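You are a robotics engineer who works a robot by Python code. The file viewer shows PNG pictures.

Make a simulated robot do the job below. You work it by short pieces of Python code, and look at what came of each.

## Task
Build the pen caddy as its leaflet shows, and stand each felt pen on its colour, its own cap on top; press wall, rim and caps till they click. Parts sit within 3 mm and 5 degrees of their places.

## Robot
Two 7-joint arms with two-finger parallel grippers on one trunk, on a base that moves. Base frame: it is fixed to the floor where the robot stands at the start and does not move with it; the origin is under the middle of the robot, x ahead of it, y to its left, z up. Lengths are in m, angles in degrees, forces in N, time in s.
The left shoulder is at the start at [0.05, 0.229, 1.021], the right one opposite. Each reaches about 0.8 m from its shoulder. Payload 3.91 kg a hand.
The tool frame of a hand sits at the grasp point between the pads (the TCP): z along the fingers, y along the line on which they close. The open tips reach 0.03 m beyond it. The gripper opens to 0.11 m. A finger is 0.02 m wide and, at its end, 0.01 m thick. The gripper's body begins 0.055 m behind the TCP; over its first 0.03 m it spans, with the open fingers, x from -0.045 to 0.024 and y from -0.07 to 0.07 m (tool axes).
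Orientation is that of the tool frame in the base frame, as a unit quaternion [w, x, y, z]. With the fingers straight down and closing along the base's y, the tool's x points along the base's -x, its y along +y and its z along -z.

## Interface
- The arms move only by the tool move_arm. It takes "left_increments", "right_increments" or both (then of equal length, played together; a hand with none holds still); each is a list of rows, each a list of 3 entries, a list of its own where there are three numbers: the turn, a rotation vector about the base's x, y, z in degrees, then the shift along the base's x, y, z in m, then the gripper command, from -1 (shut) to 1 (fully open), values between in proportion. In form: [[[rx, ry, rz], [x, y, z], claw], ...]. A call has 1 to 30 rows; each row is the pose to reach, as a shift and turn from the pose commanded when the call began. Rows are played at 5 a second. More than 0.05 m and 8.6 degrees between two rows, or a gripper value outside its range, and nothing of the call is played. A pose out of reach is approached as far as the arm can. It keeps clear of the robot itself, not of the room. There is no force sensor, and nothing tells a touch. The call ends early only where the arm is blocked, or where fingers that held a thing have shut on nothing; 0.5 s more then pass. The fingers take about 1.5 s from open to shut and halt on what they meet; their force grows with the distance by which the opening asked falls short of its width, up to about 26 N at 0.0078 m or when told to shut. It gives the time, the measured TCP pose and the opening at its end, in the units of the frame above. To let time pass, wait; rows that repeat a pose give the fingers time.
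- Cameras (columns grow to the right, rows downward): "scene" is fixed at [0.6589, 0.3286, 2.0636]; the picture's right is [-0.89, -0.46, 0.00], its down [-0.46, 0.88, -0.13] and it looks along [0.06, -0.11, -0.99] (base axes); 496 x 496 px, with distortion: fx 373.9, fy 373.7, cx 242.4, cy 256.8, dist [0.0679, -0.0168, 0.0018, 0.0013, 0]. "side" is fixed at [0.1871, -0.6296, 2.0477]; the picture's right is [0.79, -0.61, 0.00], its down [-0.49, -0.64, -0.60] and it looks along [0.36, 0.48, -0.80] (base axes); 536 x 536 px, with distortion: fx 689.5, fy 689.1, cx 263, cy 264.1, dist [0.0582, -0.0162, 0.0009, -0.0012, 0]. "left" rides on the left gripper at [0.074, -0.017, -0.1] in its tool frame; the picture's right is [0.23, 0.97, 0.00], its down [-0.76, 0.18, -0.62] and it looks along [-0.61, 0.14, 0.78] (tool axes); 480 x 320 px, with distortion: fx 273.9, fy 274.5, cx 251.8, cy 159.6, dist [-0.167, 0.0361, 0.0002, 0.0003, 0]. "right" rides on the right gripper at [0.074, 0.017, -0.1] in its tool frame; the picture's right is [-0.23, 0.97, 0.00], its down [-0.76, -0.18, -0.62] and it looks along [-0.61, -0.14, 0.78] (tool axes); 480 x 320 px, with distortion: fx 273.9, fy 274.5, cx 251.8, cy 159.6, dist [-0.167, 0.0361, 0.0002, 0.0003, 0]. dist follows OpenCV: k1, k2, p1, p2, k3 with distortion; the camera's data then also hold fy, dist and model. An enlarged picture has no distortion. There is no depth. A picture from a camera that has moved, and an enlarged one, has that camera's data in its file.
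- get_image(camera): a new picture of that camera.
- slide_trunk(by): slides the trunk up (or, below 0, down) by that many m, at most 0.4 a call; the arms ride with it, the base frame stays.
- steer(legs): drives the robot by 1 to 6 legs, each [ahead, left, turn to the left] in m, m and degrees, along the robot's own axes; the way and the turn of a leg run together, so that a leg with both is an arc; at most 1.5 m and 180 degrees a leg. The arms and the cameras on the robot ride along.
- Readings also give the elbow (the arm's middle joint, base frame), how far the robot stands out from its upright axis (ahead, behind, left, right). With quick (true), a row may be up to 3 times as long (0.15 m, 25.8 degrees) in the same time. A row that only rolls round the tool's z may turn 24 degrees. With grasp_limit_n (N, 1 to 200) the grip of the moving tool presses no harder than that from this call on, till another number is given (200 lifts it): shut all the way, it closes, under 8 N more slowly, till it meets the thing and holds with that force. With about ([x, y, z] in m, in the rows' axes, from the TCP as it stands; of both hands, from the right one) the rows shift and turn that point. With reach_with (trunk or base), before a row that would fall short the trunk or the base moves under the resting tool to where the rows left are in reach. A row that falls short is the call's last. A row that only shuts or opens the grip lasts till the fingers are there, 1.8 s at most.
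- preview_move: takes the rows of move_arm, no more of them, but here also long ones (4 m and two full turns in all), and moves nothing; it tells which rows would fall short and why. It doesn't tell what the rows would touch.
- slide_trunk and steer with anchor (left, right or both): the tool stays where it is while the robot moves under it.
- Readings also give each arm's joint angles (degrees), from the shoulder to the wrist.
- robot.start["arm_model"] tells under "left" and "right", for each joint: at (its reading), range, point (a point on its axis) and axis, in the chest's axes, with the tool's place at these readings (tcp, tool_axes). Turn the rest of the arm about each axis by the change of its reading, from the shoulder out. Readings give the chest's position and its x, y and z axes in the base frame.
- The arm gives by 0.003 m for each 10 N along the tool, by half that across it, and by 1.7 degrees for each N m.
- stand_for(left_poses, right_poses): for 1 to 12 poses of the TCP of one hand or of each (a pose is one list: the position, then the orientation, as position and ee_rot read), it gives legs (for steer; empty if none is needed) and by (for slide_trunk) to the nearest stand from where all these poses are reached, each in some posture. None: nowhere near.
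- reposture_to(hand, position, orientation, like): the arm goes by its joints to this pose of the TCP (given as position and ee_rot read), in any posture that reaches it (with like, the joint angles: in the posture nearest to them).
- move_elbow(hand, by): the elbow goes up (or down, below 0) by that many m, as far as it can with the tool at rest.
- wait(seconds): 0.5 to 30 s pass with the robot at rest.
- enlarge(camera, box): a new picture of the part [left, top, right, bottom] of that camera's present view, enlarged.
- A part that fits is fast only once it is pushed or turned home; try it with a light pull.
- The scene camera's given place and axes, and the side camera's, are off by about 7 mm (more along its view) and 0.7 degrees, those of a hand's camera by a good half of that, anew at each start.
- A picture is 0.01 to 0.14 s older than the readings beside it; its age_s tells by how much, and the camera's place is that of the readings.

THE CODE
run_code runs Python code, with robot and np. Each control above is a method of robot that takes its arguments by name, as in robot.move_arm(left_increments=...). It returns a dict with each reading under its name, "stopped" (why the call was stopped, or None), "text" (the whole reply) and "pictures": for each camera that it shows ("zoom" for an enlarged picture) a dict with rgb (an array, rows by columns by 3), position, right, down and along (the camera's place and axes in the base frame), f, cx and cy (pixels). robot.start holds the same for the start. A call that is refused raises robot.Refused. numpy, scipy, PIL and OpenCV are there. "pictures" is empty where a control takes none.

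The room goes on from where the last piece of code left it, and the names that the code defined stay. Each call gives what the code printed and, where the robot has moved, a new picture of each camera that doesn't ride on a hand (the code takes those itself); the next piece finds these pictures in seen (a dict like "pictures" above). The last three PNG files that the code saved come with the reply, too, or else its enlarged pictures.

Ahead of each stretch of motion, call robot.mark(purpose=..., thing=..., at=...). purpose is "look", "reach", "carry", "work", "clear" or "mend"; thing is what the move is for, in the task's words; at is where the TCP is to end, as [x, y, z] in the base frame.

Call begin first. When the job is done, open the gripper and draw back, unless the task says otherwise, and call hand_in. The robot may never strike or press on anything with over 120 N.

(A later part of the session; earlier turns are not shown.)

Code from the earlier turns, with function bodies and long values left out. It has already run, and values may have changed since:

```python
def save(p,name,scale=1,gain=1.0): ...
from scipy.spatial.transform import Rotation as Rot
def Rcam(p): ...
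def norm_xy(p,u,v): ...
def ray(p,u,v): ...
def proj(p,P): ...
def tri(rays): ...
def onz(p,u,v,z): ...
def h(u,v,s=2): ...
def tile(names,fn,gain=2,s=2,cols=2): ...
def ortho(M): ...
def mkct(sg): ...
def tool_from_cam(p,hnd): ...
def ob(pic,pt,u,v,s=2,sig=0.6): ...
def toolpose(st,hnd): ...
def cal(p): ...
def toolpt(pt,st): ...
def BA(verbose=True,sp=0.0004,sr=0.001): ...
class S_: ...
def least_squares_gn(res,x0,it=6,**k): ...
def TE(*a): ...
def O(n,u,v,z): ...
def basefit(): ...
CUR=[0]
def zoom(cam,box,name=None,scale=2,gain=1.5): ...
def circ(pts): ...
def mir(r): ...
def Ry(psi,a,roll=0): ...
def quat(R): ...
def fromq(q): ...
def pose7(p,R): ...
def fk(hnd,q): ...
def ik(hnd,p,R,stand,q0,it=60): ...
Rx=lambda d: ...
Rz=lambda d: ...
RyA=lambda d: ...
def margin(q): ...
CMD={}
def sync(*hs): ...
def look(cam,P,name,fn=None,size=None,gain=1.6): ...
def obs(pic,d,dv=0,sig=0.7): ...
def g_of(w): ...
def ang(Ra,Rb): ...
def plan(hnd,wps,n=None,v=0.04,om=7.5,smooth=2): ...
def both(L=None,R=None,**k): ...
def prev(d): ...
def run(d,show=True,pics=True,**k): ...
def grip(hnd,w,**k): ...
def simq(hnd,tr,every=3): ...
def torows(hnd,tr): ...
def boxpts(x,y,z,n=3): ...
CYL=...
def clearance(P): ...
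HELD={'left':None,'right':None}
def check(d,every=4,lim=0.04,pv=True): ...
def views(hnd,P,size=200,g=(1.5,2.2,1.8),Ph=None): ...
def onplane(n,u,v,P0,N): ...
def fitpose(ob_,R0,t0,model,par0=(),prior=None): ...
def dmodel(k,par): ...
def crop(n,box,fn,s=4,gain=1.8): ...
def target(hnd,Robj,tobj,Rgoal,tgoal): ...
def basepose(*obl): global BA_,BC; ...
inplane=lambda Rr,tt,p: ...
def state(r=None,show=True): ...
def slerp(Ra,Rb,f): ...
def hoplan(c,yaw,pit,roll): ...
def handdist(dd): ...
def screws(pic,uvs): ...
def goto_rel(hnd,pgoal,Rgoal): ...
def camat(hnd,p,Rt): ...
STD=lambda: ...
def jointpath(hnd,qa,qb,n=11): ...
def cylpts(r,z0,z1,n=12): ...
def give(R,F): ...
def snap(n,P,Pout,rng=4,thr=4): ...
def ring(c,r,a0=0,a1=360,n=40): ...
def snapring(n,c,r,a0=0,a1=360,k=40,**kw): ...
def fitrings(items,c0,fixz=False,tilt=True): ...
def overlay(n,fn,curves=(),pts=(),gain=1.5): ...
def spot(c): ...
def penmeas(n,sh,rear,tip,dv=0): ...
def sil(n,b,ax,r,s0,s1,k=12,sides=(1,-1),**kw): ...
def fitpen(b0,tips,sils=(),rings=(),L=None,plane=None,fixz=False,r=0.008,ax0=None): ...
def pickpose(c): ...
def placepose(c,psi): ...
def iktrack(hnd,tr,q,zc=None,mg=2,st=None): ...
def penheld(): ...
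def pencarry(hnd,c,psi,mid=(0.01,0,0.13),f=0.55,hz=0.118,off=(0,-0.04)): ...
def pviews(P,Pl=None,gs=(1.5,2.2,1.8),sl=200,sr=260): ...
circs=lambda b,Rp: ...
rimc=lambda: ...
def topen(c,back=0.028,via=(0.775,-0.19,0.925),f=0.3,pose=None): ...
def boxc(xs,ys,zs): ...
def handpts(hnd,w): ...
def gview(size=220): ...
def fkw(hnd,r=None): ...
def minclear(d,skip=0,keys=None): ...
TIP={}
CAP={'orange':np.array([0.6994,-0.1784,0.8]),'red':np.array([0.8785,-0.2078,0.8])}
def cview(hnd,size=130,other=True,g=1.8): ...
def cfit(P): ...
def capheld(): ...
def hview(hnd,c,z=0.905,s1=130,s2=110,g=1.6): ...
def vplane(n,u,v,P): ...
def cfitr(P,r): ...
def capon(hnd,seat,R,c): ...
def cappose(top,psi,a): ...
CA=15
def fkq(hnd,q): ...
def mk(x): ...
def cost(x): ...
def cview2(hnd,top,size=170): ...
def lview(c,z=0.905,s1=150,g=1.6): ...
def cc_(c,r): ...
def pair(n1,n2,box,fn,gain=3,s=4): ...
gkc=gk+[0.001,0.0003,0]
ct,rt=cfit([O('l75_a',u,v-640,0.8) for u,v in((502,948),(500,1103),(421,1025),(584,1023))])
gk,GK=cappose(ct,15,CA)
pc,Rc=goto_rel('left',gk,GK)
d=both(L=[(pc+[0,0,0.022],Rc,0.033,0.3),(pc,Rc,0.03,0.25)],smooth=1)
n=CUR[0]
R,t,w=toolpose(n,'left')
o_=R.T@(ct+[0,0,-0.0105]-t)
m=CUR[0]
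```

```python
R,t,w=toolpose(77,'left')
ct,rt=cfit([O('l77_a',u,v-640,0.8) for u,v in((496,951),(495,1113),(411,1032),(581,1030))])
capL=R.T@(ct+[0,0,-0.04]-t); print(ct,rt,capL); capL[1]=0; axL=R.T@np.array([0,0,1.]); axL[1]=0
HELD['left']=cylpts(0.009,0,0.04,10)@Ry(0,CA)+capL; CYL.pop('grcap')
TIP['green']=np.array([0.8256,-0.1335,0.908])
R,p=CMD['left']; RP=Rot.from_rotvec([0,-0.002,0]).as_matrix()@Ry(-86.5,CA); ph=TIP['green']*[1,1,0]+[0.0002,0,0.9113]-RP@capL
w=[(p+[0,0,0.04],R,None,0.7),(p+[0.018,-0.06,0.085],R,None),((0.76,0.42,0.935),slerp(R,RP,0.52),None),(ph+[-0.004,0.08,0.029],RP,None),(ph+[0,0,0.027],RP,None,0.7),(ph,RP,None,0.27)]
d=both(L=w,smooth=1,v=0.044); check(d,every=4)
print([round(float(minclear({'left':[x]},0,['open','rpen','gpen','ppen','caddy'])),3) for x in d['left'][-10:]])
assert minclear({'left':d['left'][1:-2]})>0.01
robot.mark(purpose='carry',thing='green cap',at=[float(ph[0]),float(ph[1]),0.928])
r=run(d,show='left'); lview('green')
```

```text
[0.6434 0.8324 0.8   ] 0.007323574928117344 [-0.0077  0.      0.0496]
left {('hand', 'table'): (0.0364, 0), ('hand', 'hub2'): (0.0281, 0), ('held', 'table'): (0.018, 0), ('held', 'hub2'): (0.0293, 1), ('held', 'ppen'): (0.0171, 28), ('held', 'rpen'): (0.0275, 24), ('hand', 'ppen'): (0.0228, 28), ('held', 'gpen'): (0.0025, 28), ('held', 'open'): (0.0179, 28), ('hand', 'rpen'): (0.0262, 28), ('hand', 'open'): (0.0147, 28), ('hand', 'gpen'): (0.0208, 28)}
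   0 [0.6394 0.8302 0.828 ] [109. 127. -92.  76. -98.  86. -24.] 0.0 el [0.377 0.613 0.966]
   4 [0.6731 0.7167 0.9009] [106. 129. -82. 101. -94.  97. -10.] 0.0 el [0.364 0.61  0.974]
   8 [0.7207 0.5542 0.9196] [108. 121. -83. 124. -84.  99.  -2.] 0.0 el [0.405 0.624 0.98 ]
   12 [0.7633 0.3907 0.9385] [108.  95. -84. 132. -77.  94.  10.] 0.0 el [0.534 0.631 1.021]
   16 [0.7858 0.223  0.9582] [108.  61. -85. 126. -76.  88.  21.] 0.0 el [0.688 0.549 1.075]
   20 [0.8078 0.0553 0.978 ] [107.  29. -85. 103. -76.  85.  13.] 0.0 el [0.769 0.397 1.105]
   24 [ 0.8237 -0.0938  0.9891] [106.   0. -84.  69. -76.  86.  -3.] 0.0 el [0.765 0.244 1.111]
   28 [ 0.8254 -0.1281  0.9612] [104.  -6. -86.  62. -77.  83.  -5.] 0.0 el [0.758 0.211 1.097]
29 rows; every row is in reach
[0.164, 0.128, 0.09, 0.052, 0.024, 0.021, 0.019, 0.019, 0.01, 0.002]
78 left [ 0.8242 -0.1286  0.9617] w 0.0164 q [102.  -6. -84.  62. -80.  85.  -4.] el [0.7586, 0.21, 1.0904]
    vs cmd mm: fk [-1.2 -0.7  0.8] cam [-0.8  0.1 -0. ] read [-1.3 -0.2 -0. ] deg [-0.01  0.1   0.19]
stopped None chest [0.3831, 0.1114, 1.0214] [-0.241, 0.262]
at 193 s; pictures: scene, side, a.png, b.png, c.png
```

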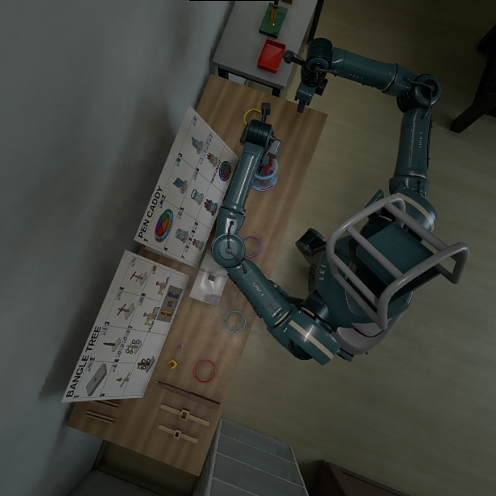

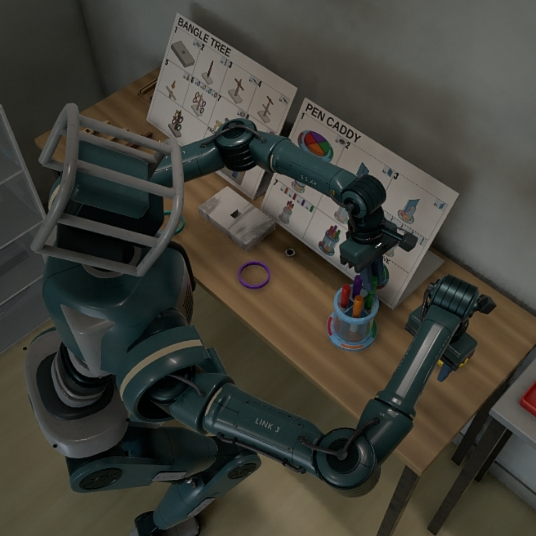

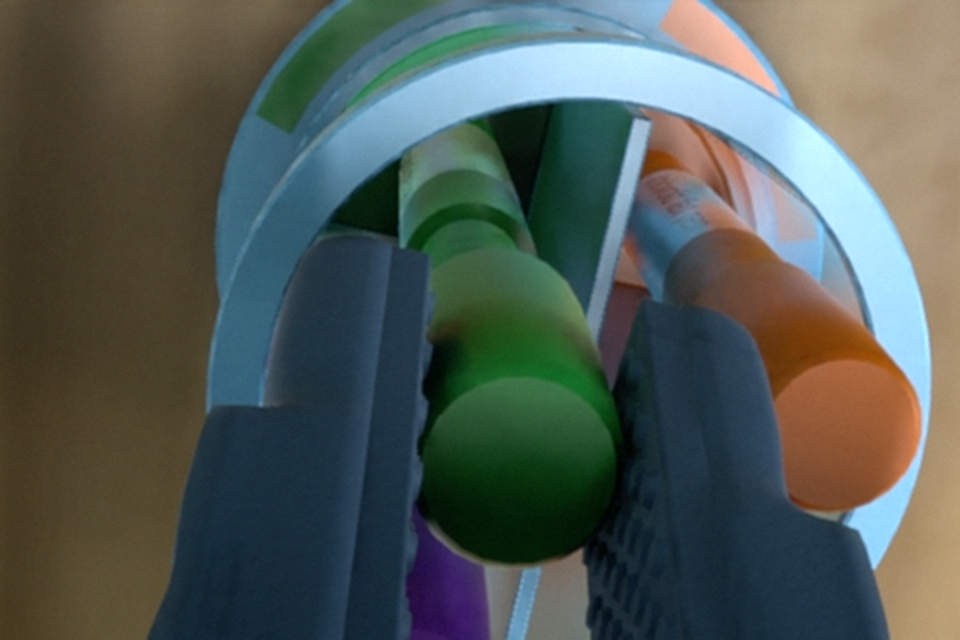

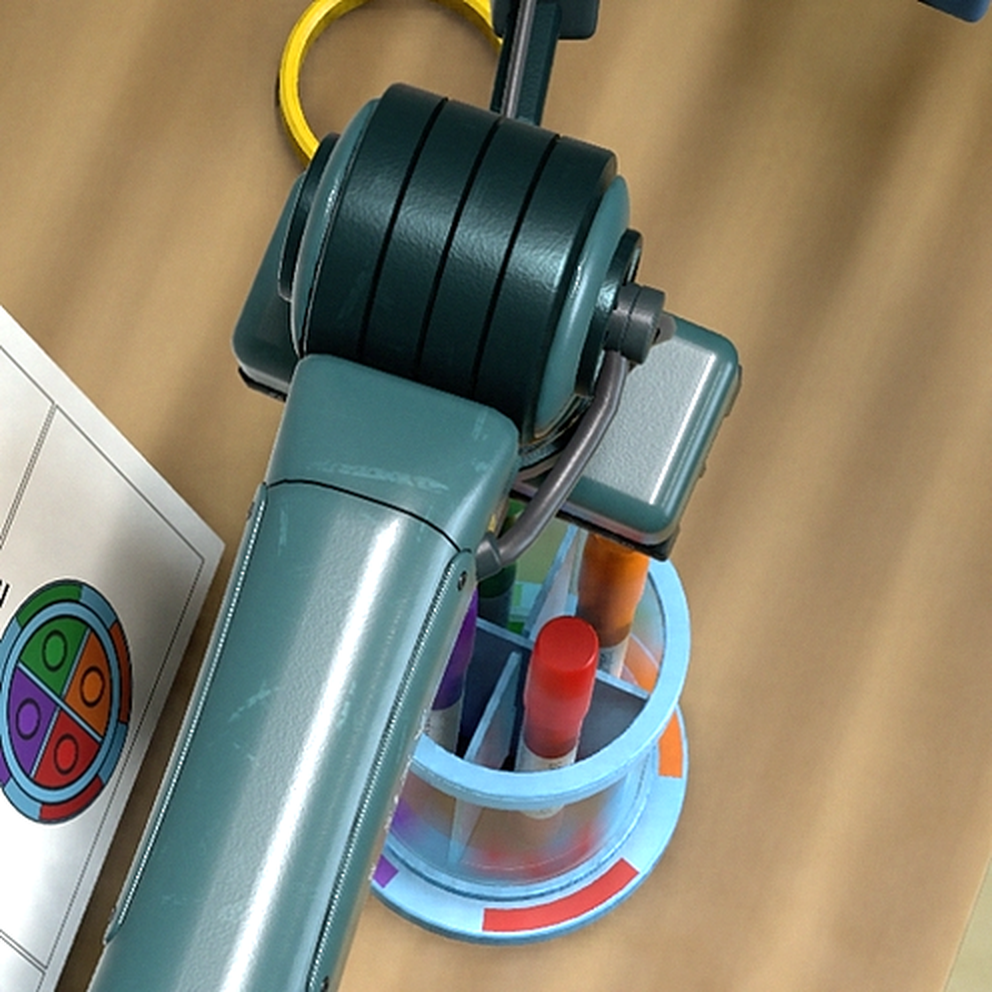

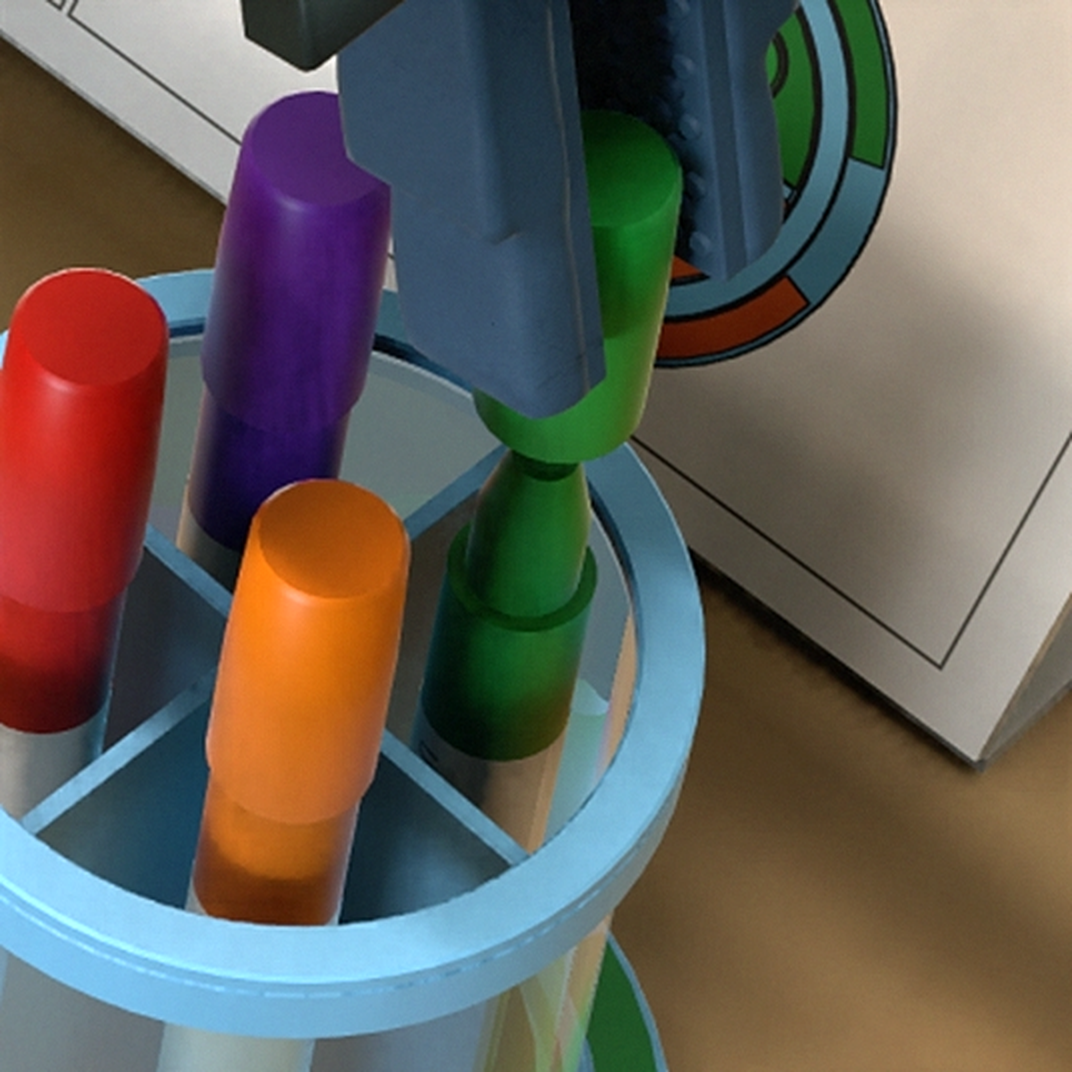

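```python
R,t,w=toolpose(78,'left'); cbm=t+R@capL; zb=cbm[2]; print('model',cbm,R@axL)
ps=cfitr([O('si78_a',u,v,0.878) for u,v in((447,566),(597,575),(522,631),(468,609),(574,616))],0.008)
cb=cfitr([O('si78_a',u,v,zb) for u,v in((473,393),(646,405),(560,463),(497,441),(618,448))],0.009); print('side',ps,cb,(cb-ps)*1000)
ps2=cfitr([O('l78_a',u,v,0.878) for u,v in((468,203),(408,243),(526,236),(536,258))],0.008)
cb2=cfitr([O('l78_a',u,v,zb) for u,v in((490,248),(560,280),(436,266),(581,315))],0.009)
ct2,rt=cfit([O('l78_a',u,v,zb+0.04) for u,v in((521,377),(519,563),(423,470),(616,468))]); print('hand',ps2,cb2,ct2,rt,(cb2-ps2)*1000)
e=((cb-ps)+(cb2-ps2)+(ct2-ps2-[0,0,0.04]))/3; print(e); assert np.abs(e[:2]).max()<0.0015
R,p=CMD['left']; seat=p-e*[0.8,1,1]
d=both(L=[(seat+[0,0,0.028],R,None,0.15),(seat+[0,0,0.012],R,None,0.17),(seat,R,None,0.1)],smooth=1)
print(minclear(d,0,['rpen','open','ppen']))
r=run(d,show='left'); lview('green',0.885)
```

```text
model [ 0.8246 -0.134   0.9118] [-0.0006  0.0051  1.    ]
side [ 0.8255 -0.1337  0.878 ] [ 0.8252 -0.1341  0.9118] [-0.3554 -0.4086 33.7796]
hand [ 0.8256 -0.1334  0.878 ] [ 0.8248 -0.134   0.9118] [ 0.8244 -0.1339  0.9518] 0.007350463428242338 [-0.8096 -0.6539 33.7796]
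[-0.0008 -0.0005  0.0338]
0.00577860796957419
79 left [ 0.8259 -0.1268  0.9285] w 0.0164 q [ 99.  -5. -86.  65. -82.  82.  -4.] el [0.765, 0.216, 1.0757]
    vs cmd mm: fk [-0.2  0.5  1.3] cam [0.1 1.3 0.2] read [0.2 1.1 0.9] deg [-0.03 -0.    0.23]
stopped None chest [0.3829, 0.1116, 1.0214] [-0.241, 0.262]
at 195 s; pictures: scene, side, a.png, b.png, c.png
```

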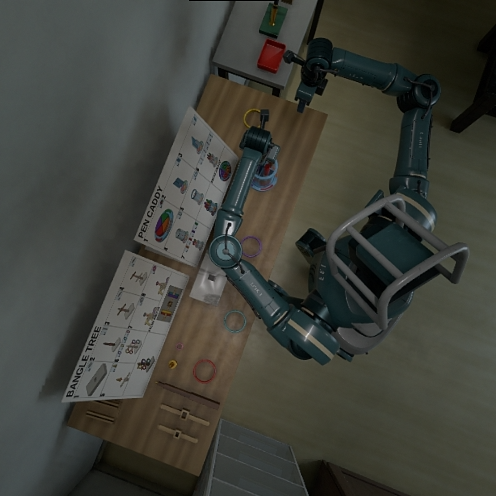

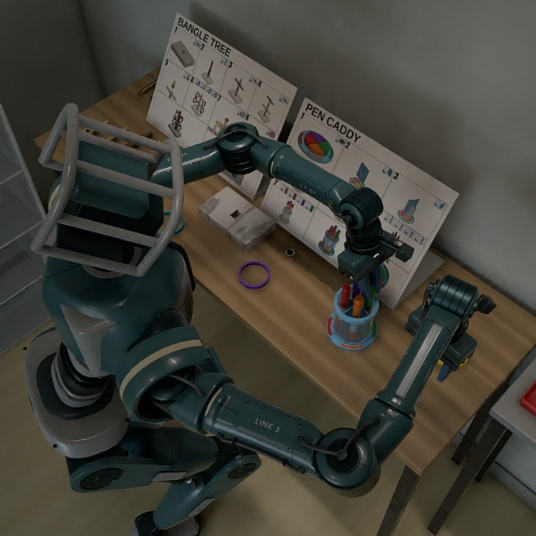

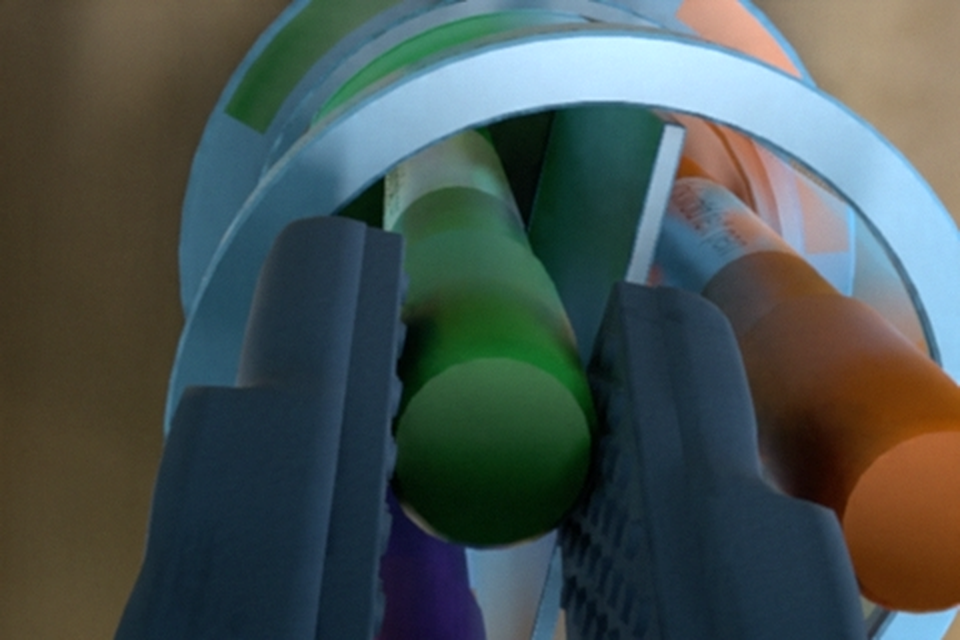

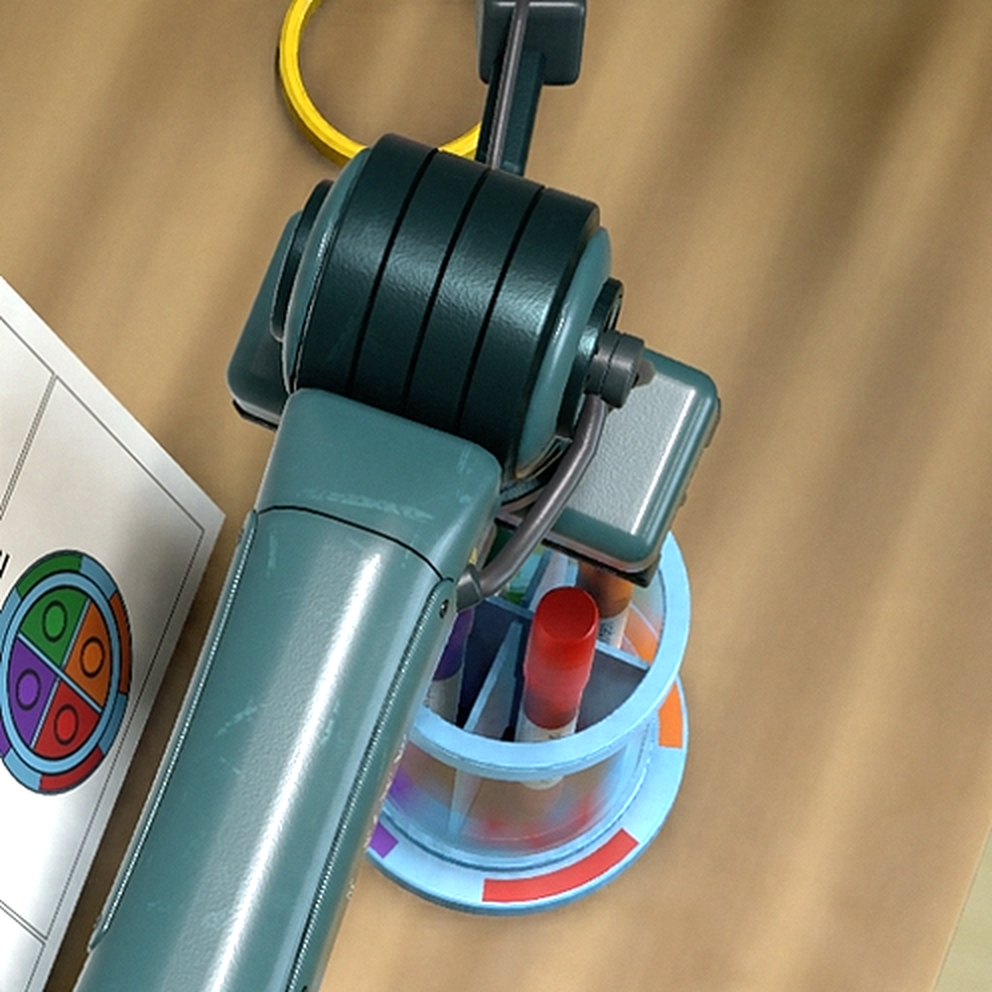

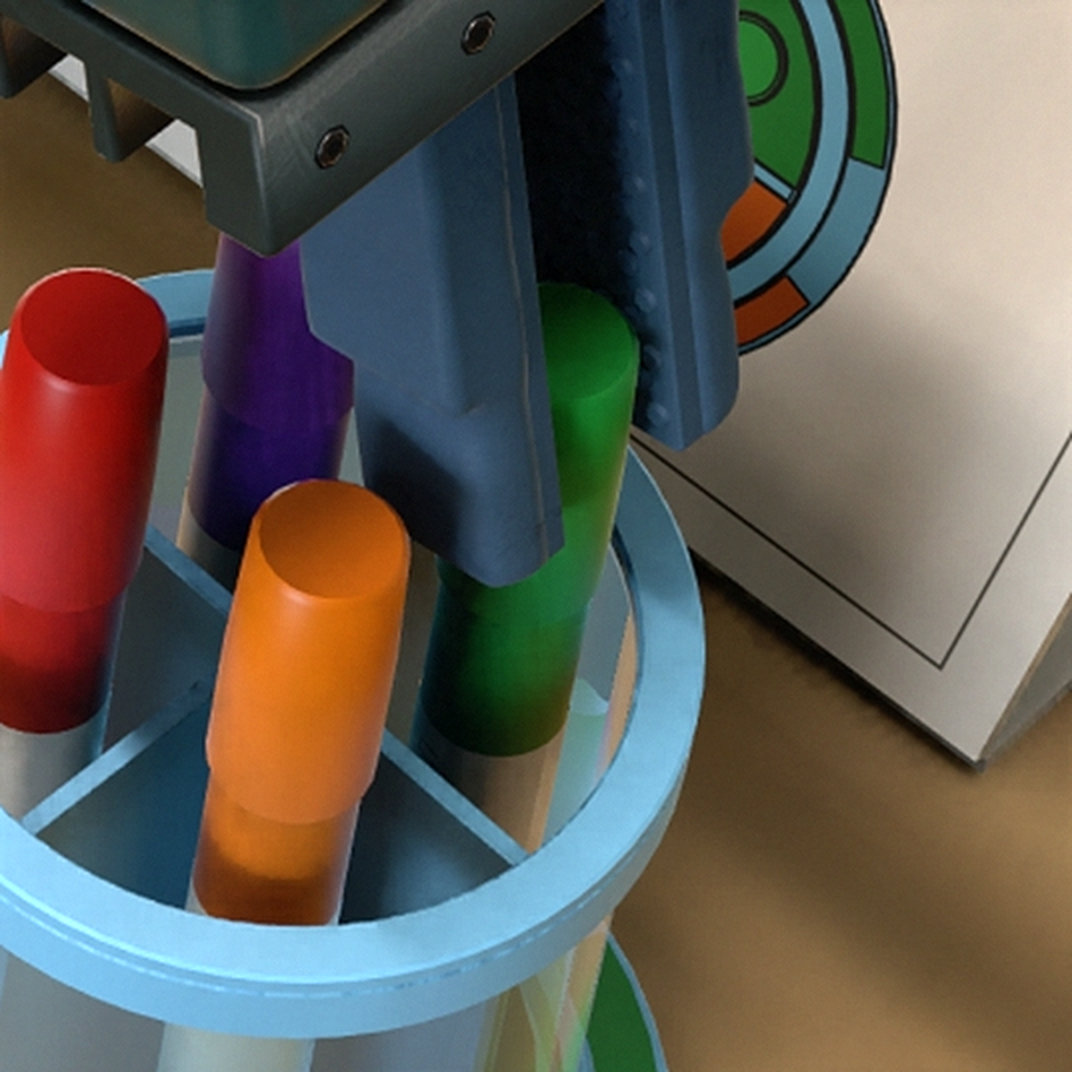

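```python
R,p=CMD['left']; seat=seat+[-0.0007,-0.0008,-0.0003]
robot.mark(purpose='work',thing='green cap (press till it clicks)',at=[float(a) for a in seat+[0,0,-0.001]])
r=run({'left':[(seat+k*(give(R,20.5)+[0,0,-0.0008]),R,-1.0) for k in(0.1,0.33,0.57,0.8,1,1)]},show='left'); lview('green',0.885)
```

```text
80 left [ 0.825  -0.1289  0.927 ] w 0.0164 q [ 99.  -6. -86.  64. -82.  82.  -4.] el [0.766, 0.2145, 1.072]
    vs cmd mm: fk [-0.   0.1  6.4] cam [-0.9  1.   7.3] read [-0.5 -0.1  6.7] deg [ 0.01 -0.06  0.25]
stopped None chest [0.3824, 0.1121, 1.0208] [-0.241, 0.262]
at 196 s; pictures: scene, side, a.png, b.png, c.png
```

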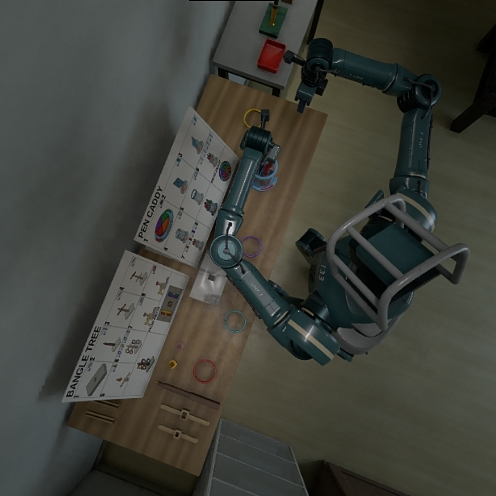

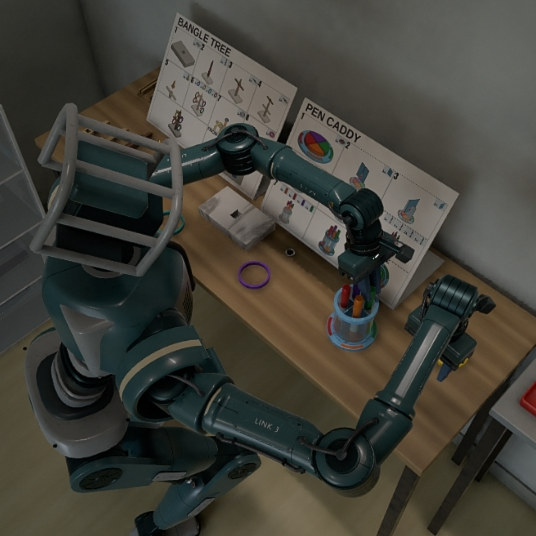

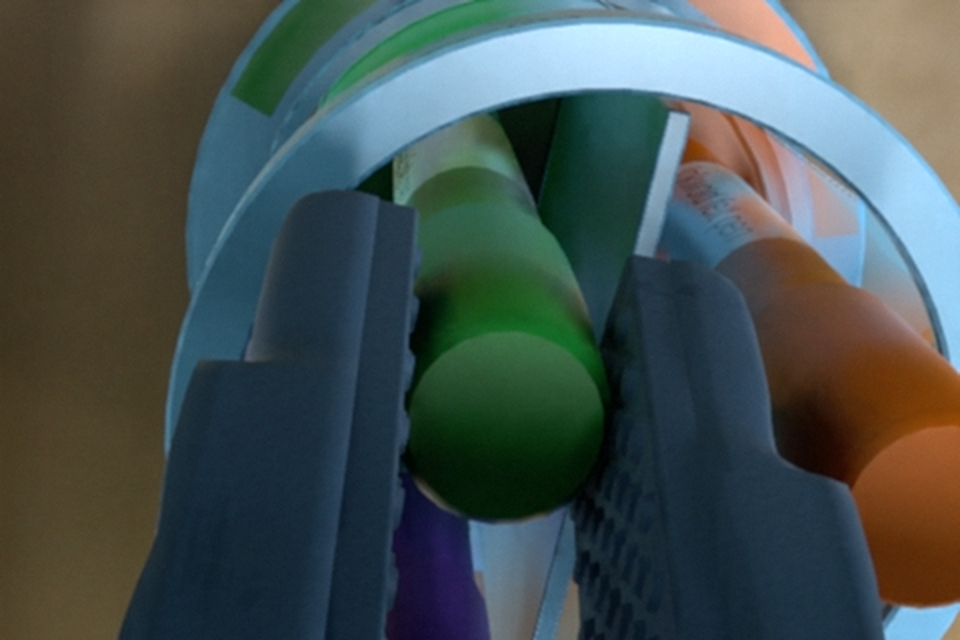

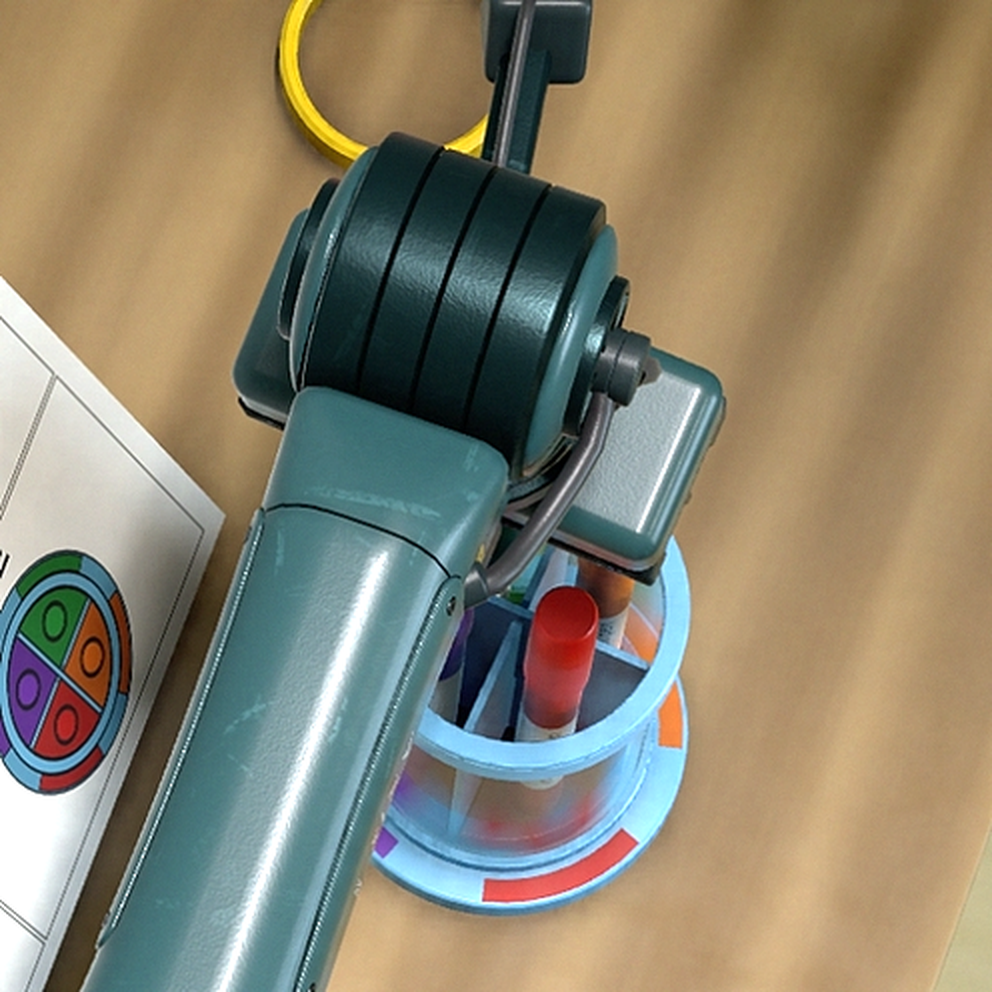

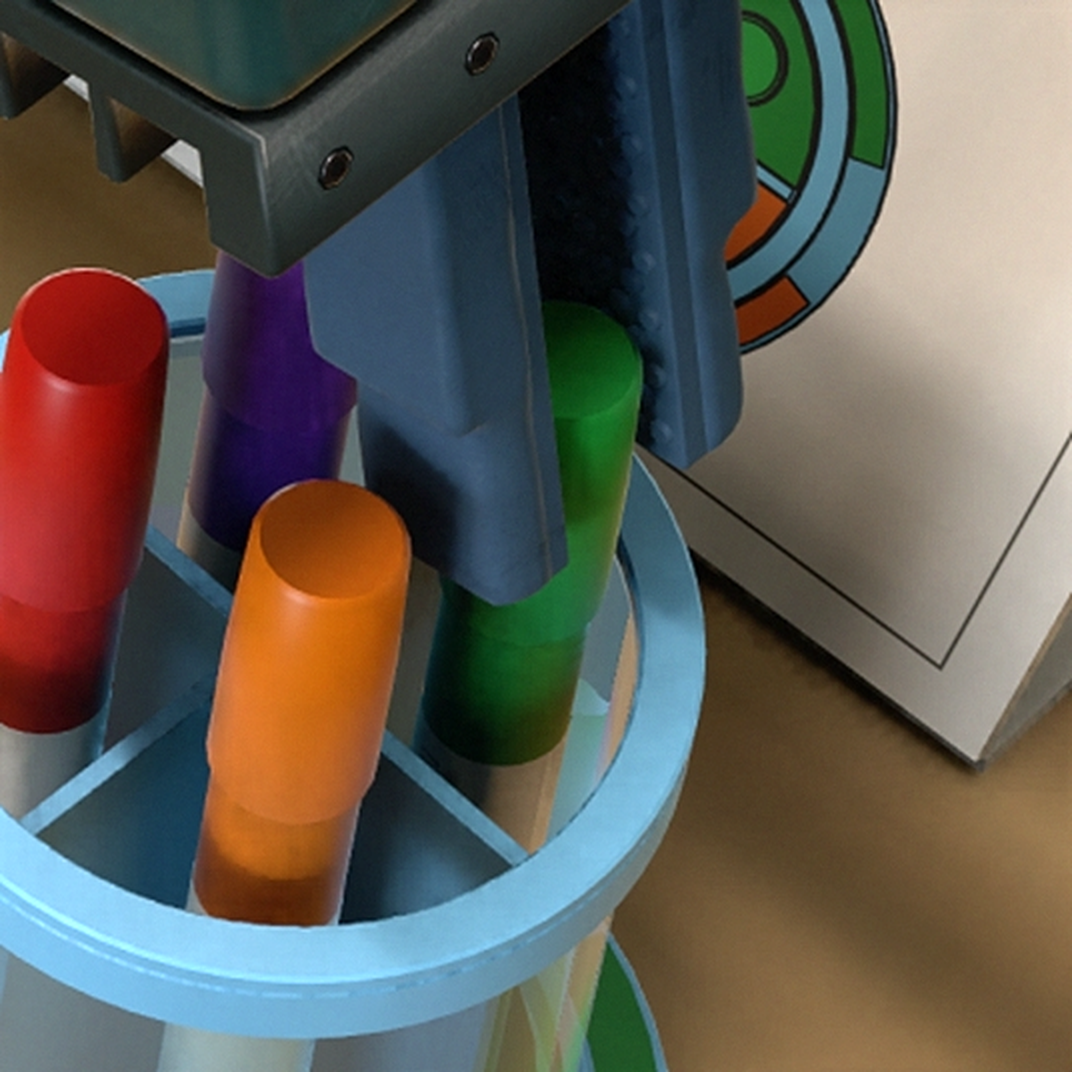

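```python
R,p=CMD['left']; robot.mark(purpose='work',thing='green cap (light pull to check)',at=[float(a) for a in seat+[0,0,0.003]])
gv=give(R,20.5)
r=run({'left':[(seat+v,R,-1.0) for v in(0.55*gv+[0,0,-0.0007],np.array([0,0,-0.001]),np.array([0,0,0.0014]),np.array([0,0,0.0034]))]},show='left'); lview('green',0.885)
pair('si80_a','si81_a',(400,480,700,860),'b.png',gain=3)
R,t,w=toolpose(CUR[0],'left'); print(t+R@(capL-0.1*axL),spot('green'))
```

```text
81 left [ 0.8246 -0.1289  0.9306] w 0.0164 q [100.  -6. -86.  64. -82.  82.  -4.] el [0.764, 0.2145, 1.0735]
    vs cmd mm: fk [-1.1 -0.8  0. ] cam [-0.6  1.   0.4] read [ 0.3 -1.  -0.3] deg [0.02 0.13 0.13]
stopped None chest [0.3826, 0.1109, 1.0209] [-0.241, 0.262]
[ 0.8249 -0.1347  0.7806] [ 0.8251 -0.133   0.778 ]
at 197 s; pictures: scene, side, a.png, c.png, b.png
```

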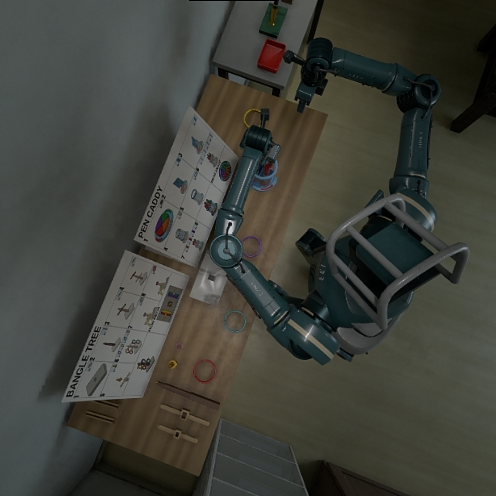

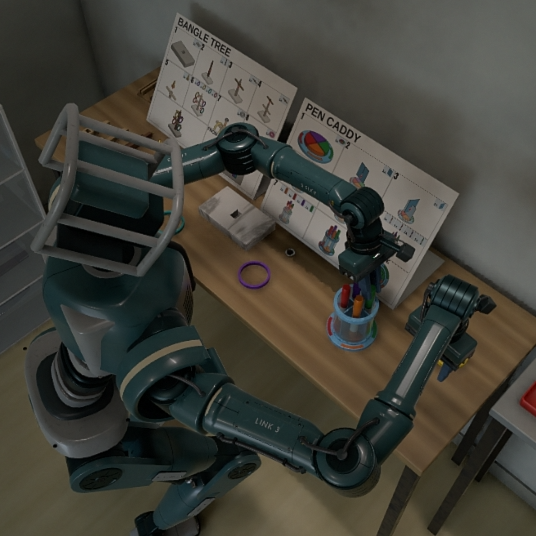

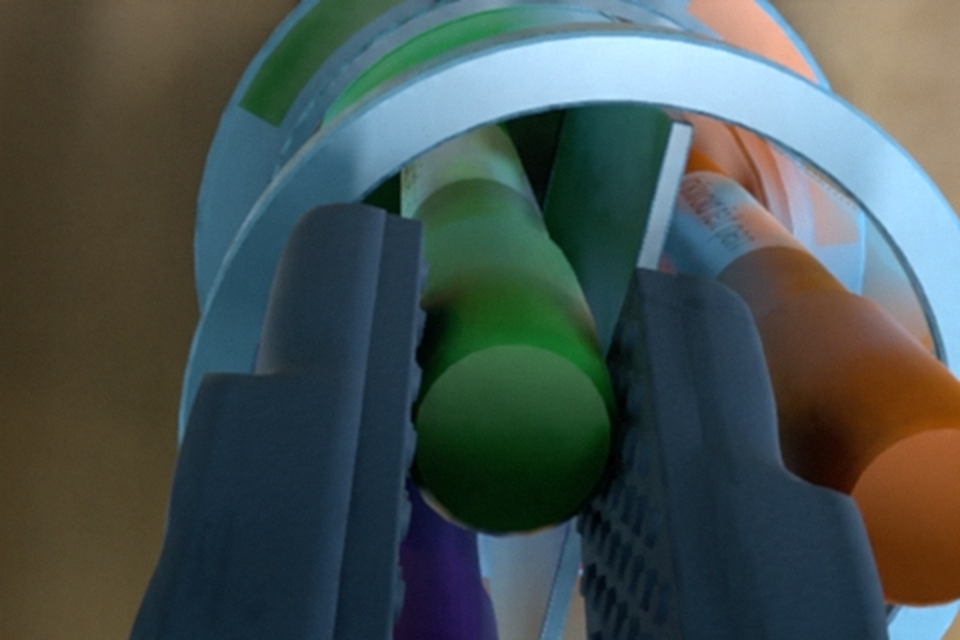

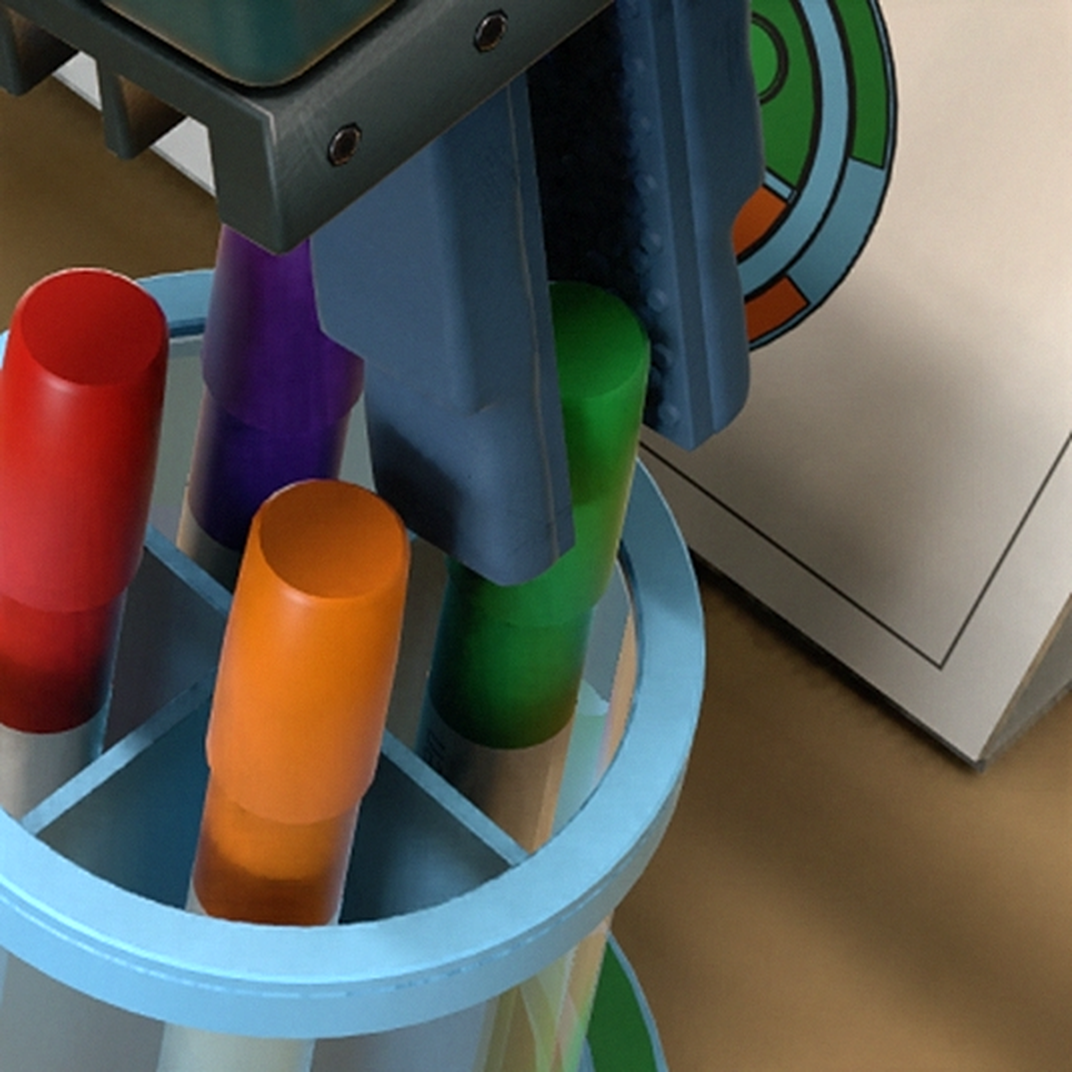

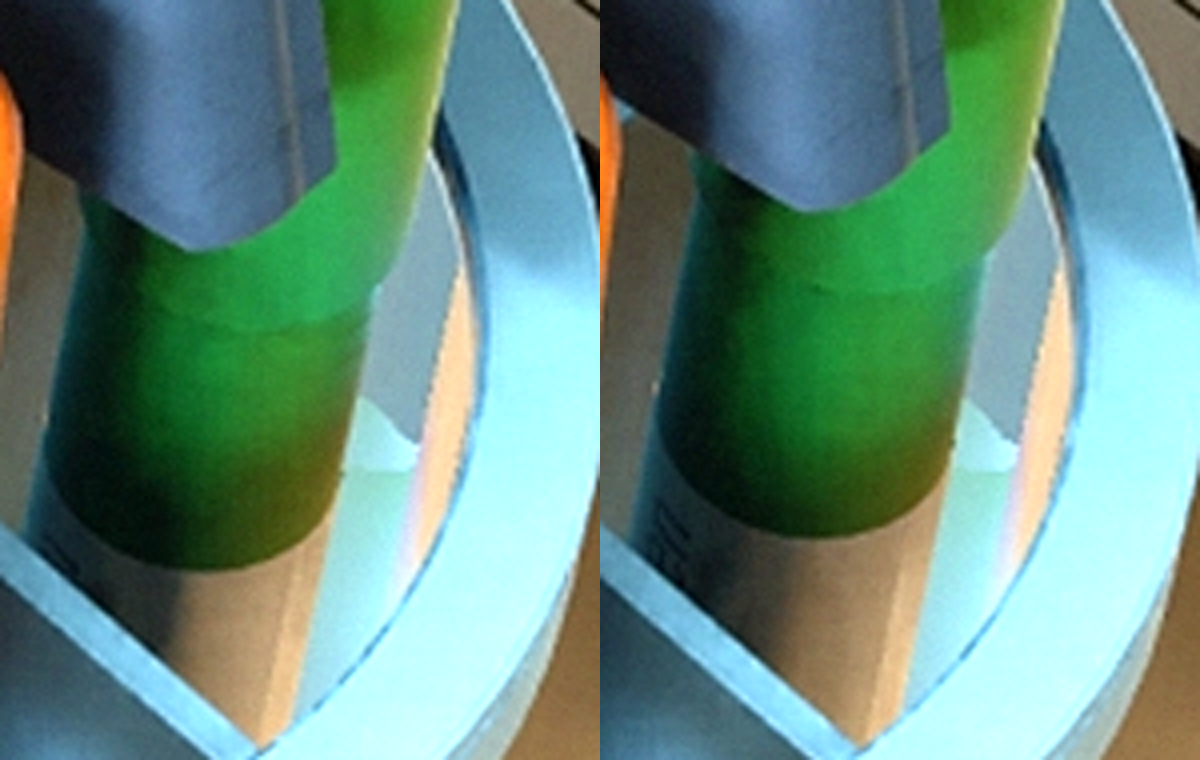

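```python
R,p=CMD['left']; p2=p+[-0.0002,0.0005,-0.0037]
robot.mark(purpose='carry',thing='capped green felt pen',at=[float(a) for a in p2])
r=run({'left':[(p+[-0.0002,0.0005,-0.002],R,-1.0),(p2,R,-1.0),(p2,R,-1.0)]},pics=False)
robot.mark(purpose='clear',thing='green cap',at=[0.79,0.17,0.97])
r=grip('left',0.0245,show='left'); HELD['left']=None; lview('green',0.895,s1=200)
```

```text
82 left [ 0.8245 -0.1283  0.9266] w 0.0248 q [ 99.  -6. -86.  64. -82.  82.  -4.] el [0.7642, 0.2143, 1.0711]
    vs cmd mm: fk [-0.7 -0.8  0. ] cam [-0.6  0.3 -0.7] read [-0.3 -0.1 -0.7] deg [ 0.04 -0.01  0.21]
stopped None chest [0.3826, 0.111, 1.021] [-0.241, 0.262]
at 198 s; pictures: scene, side, a.png, b.png, c.png
```

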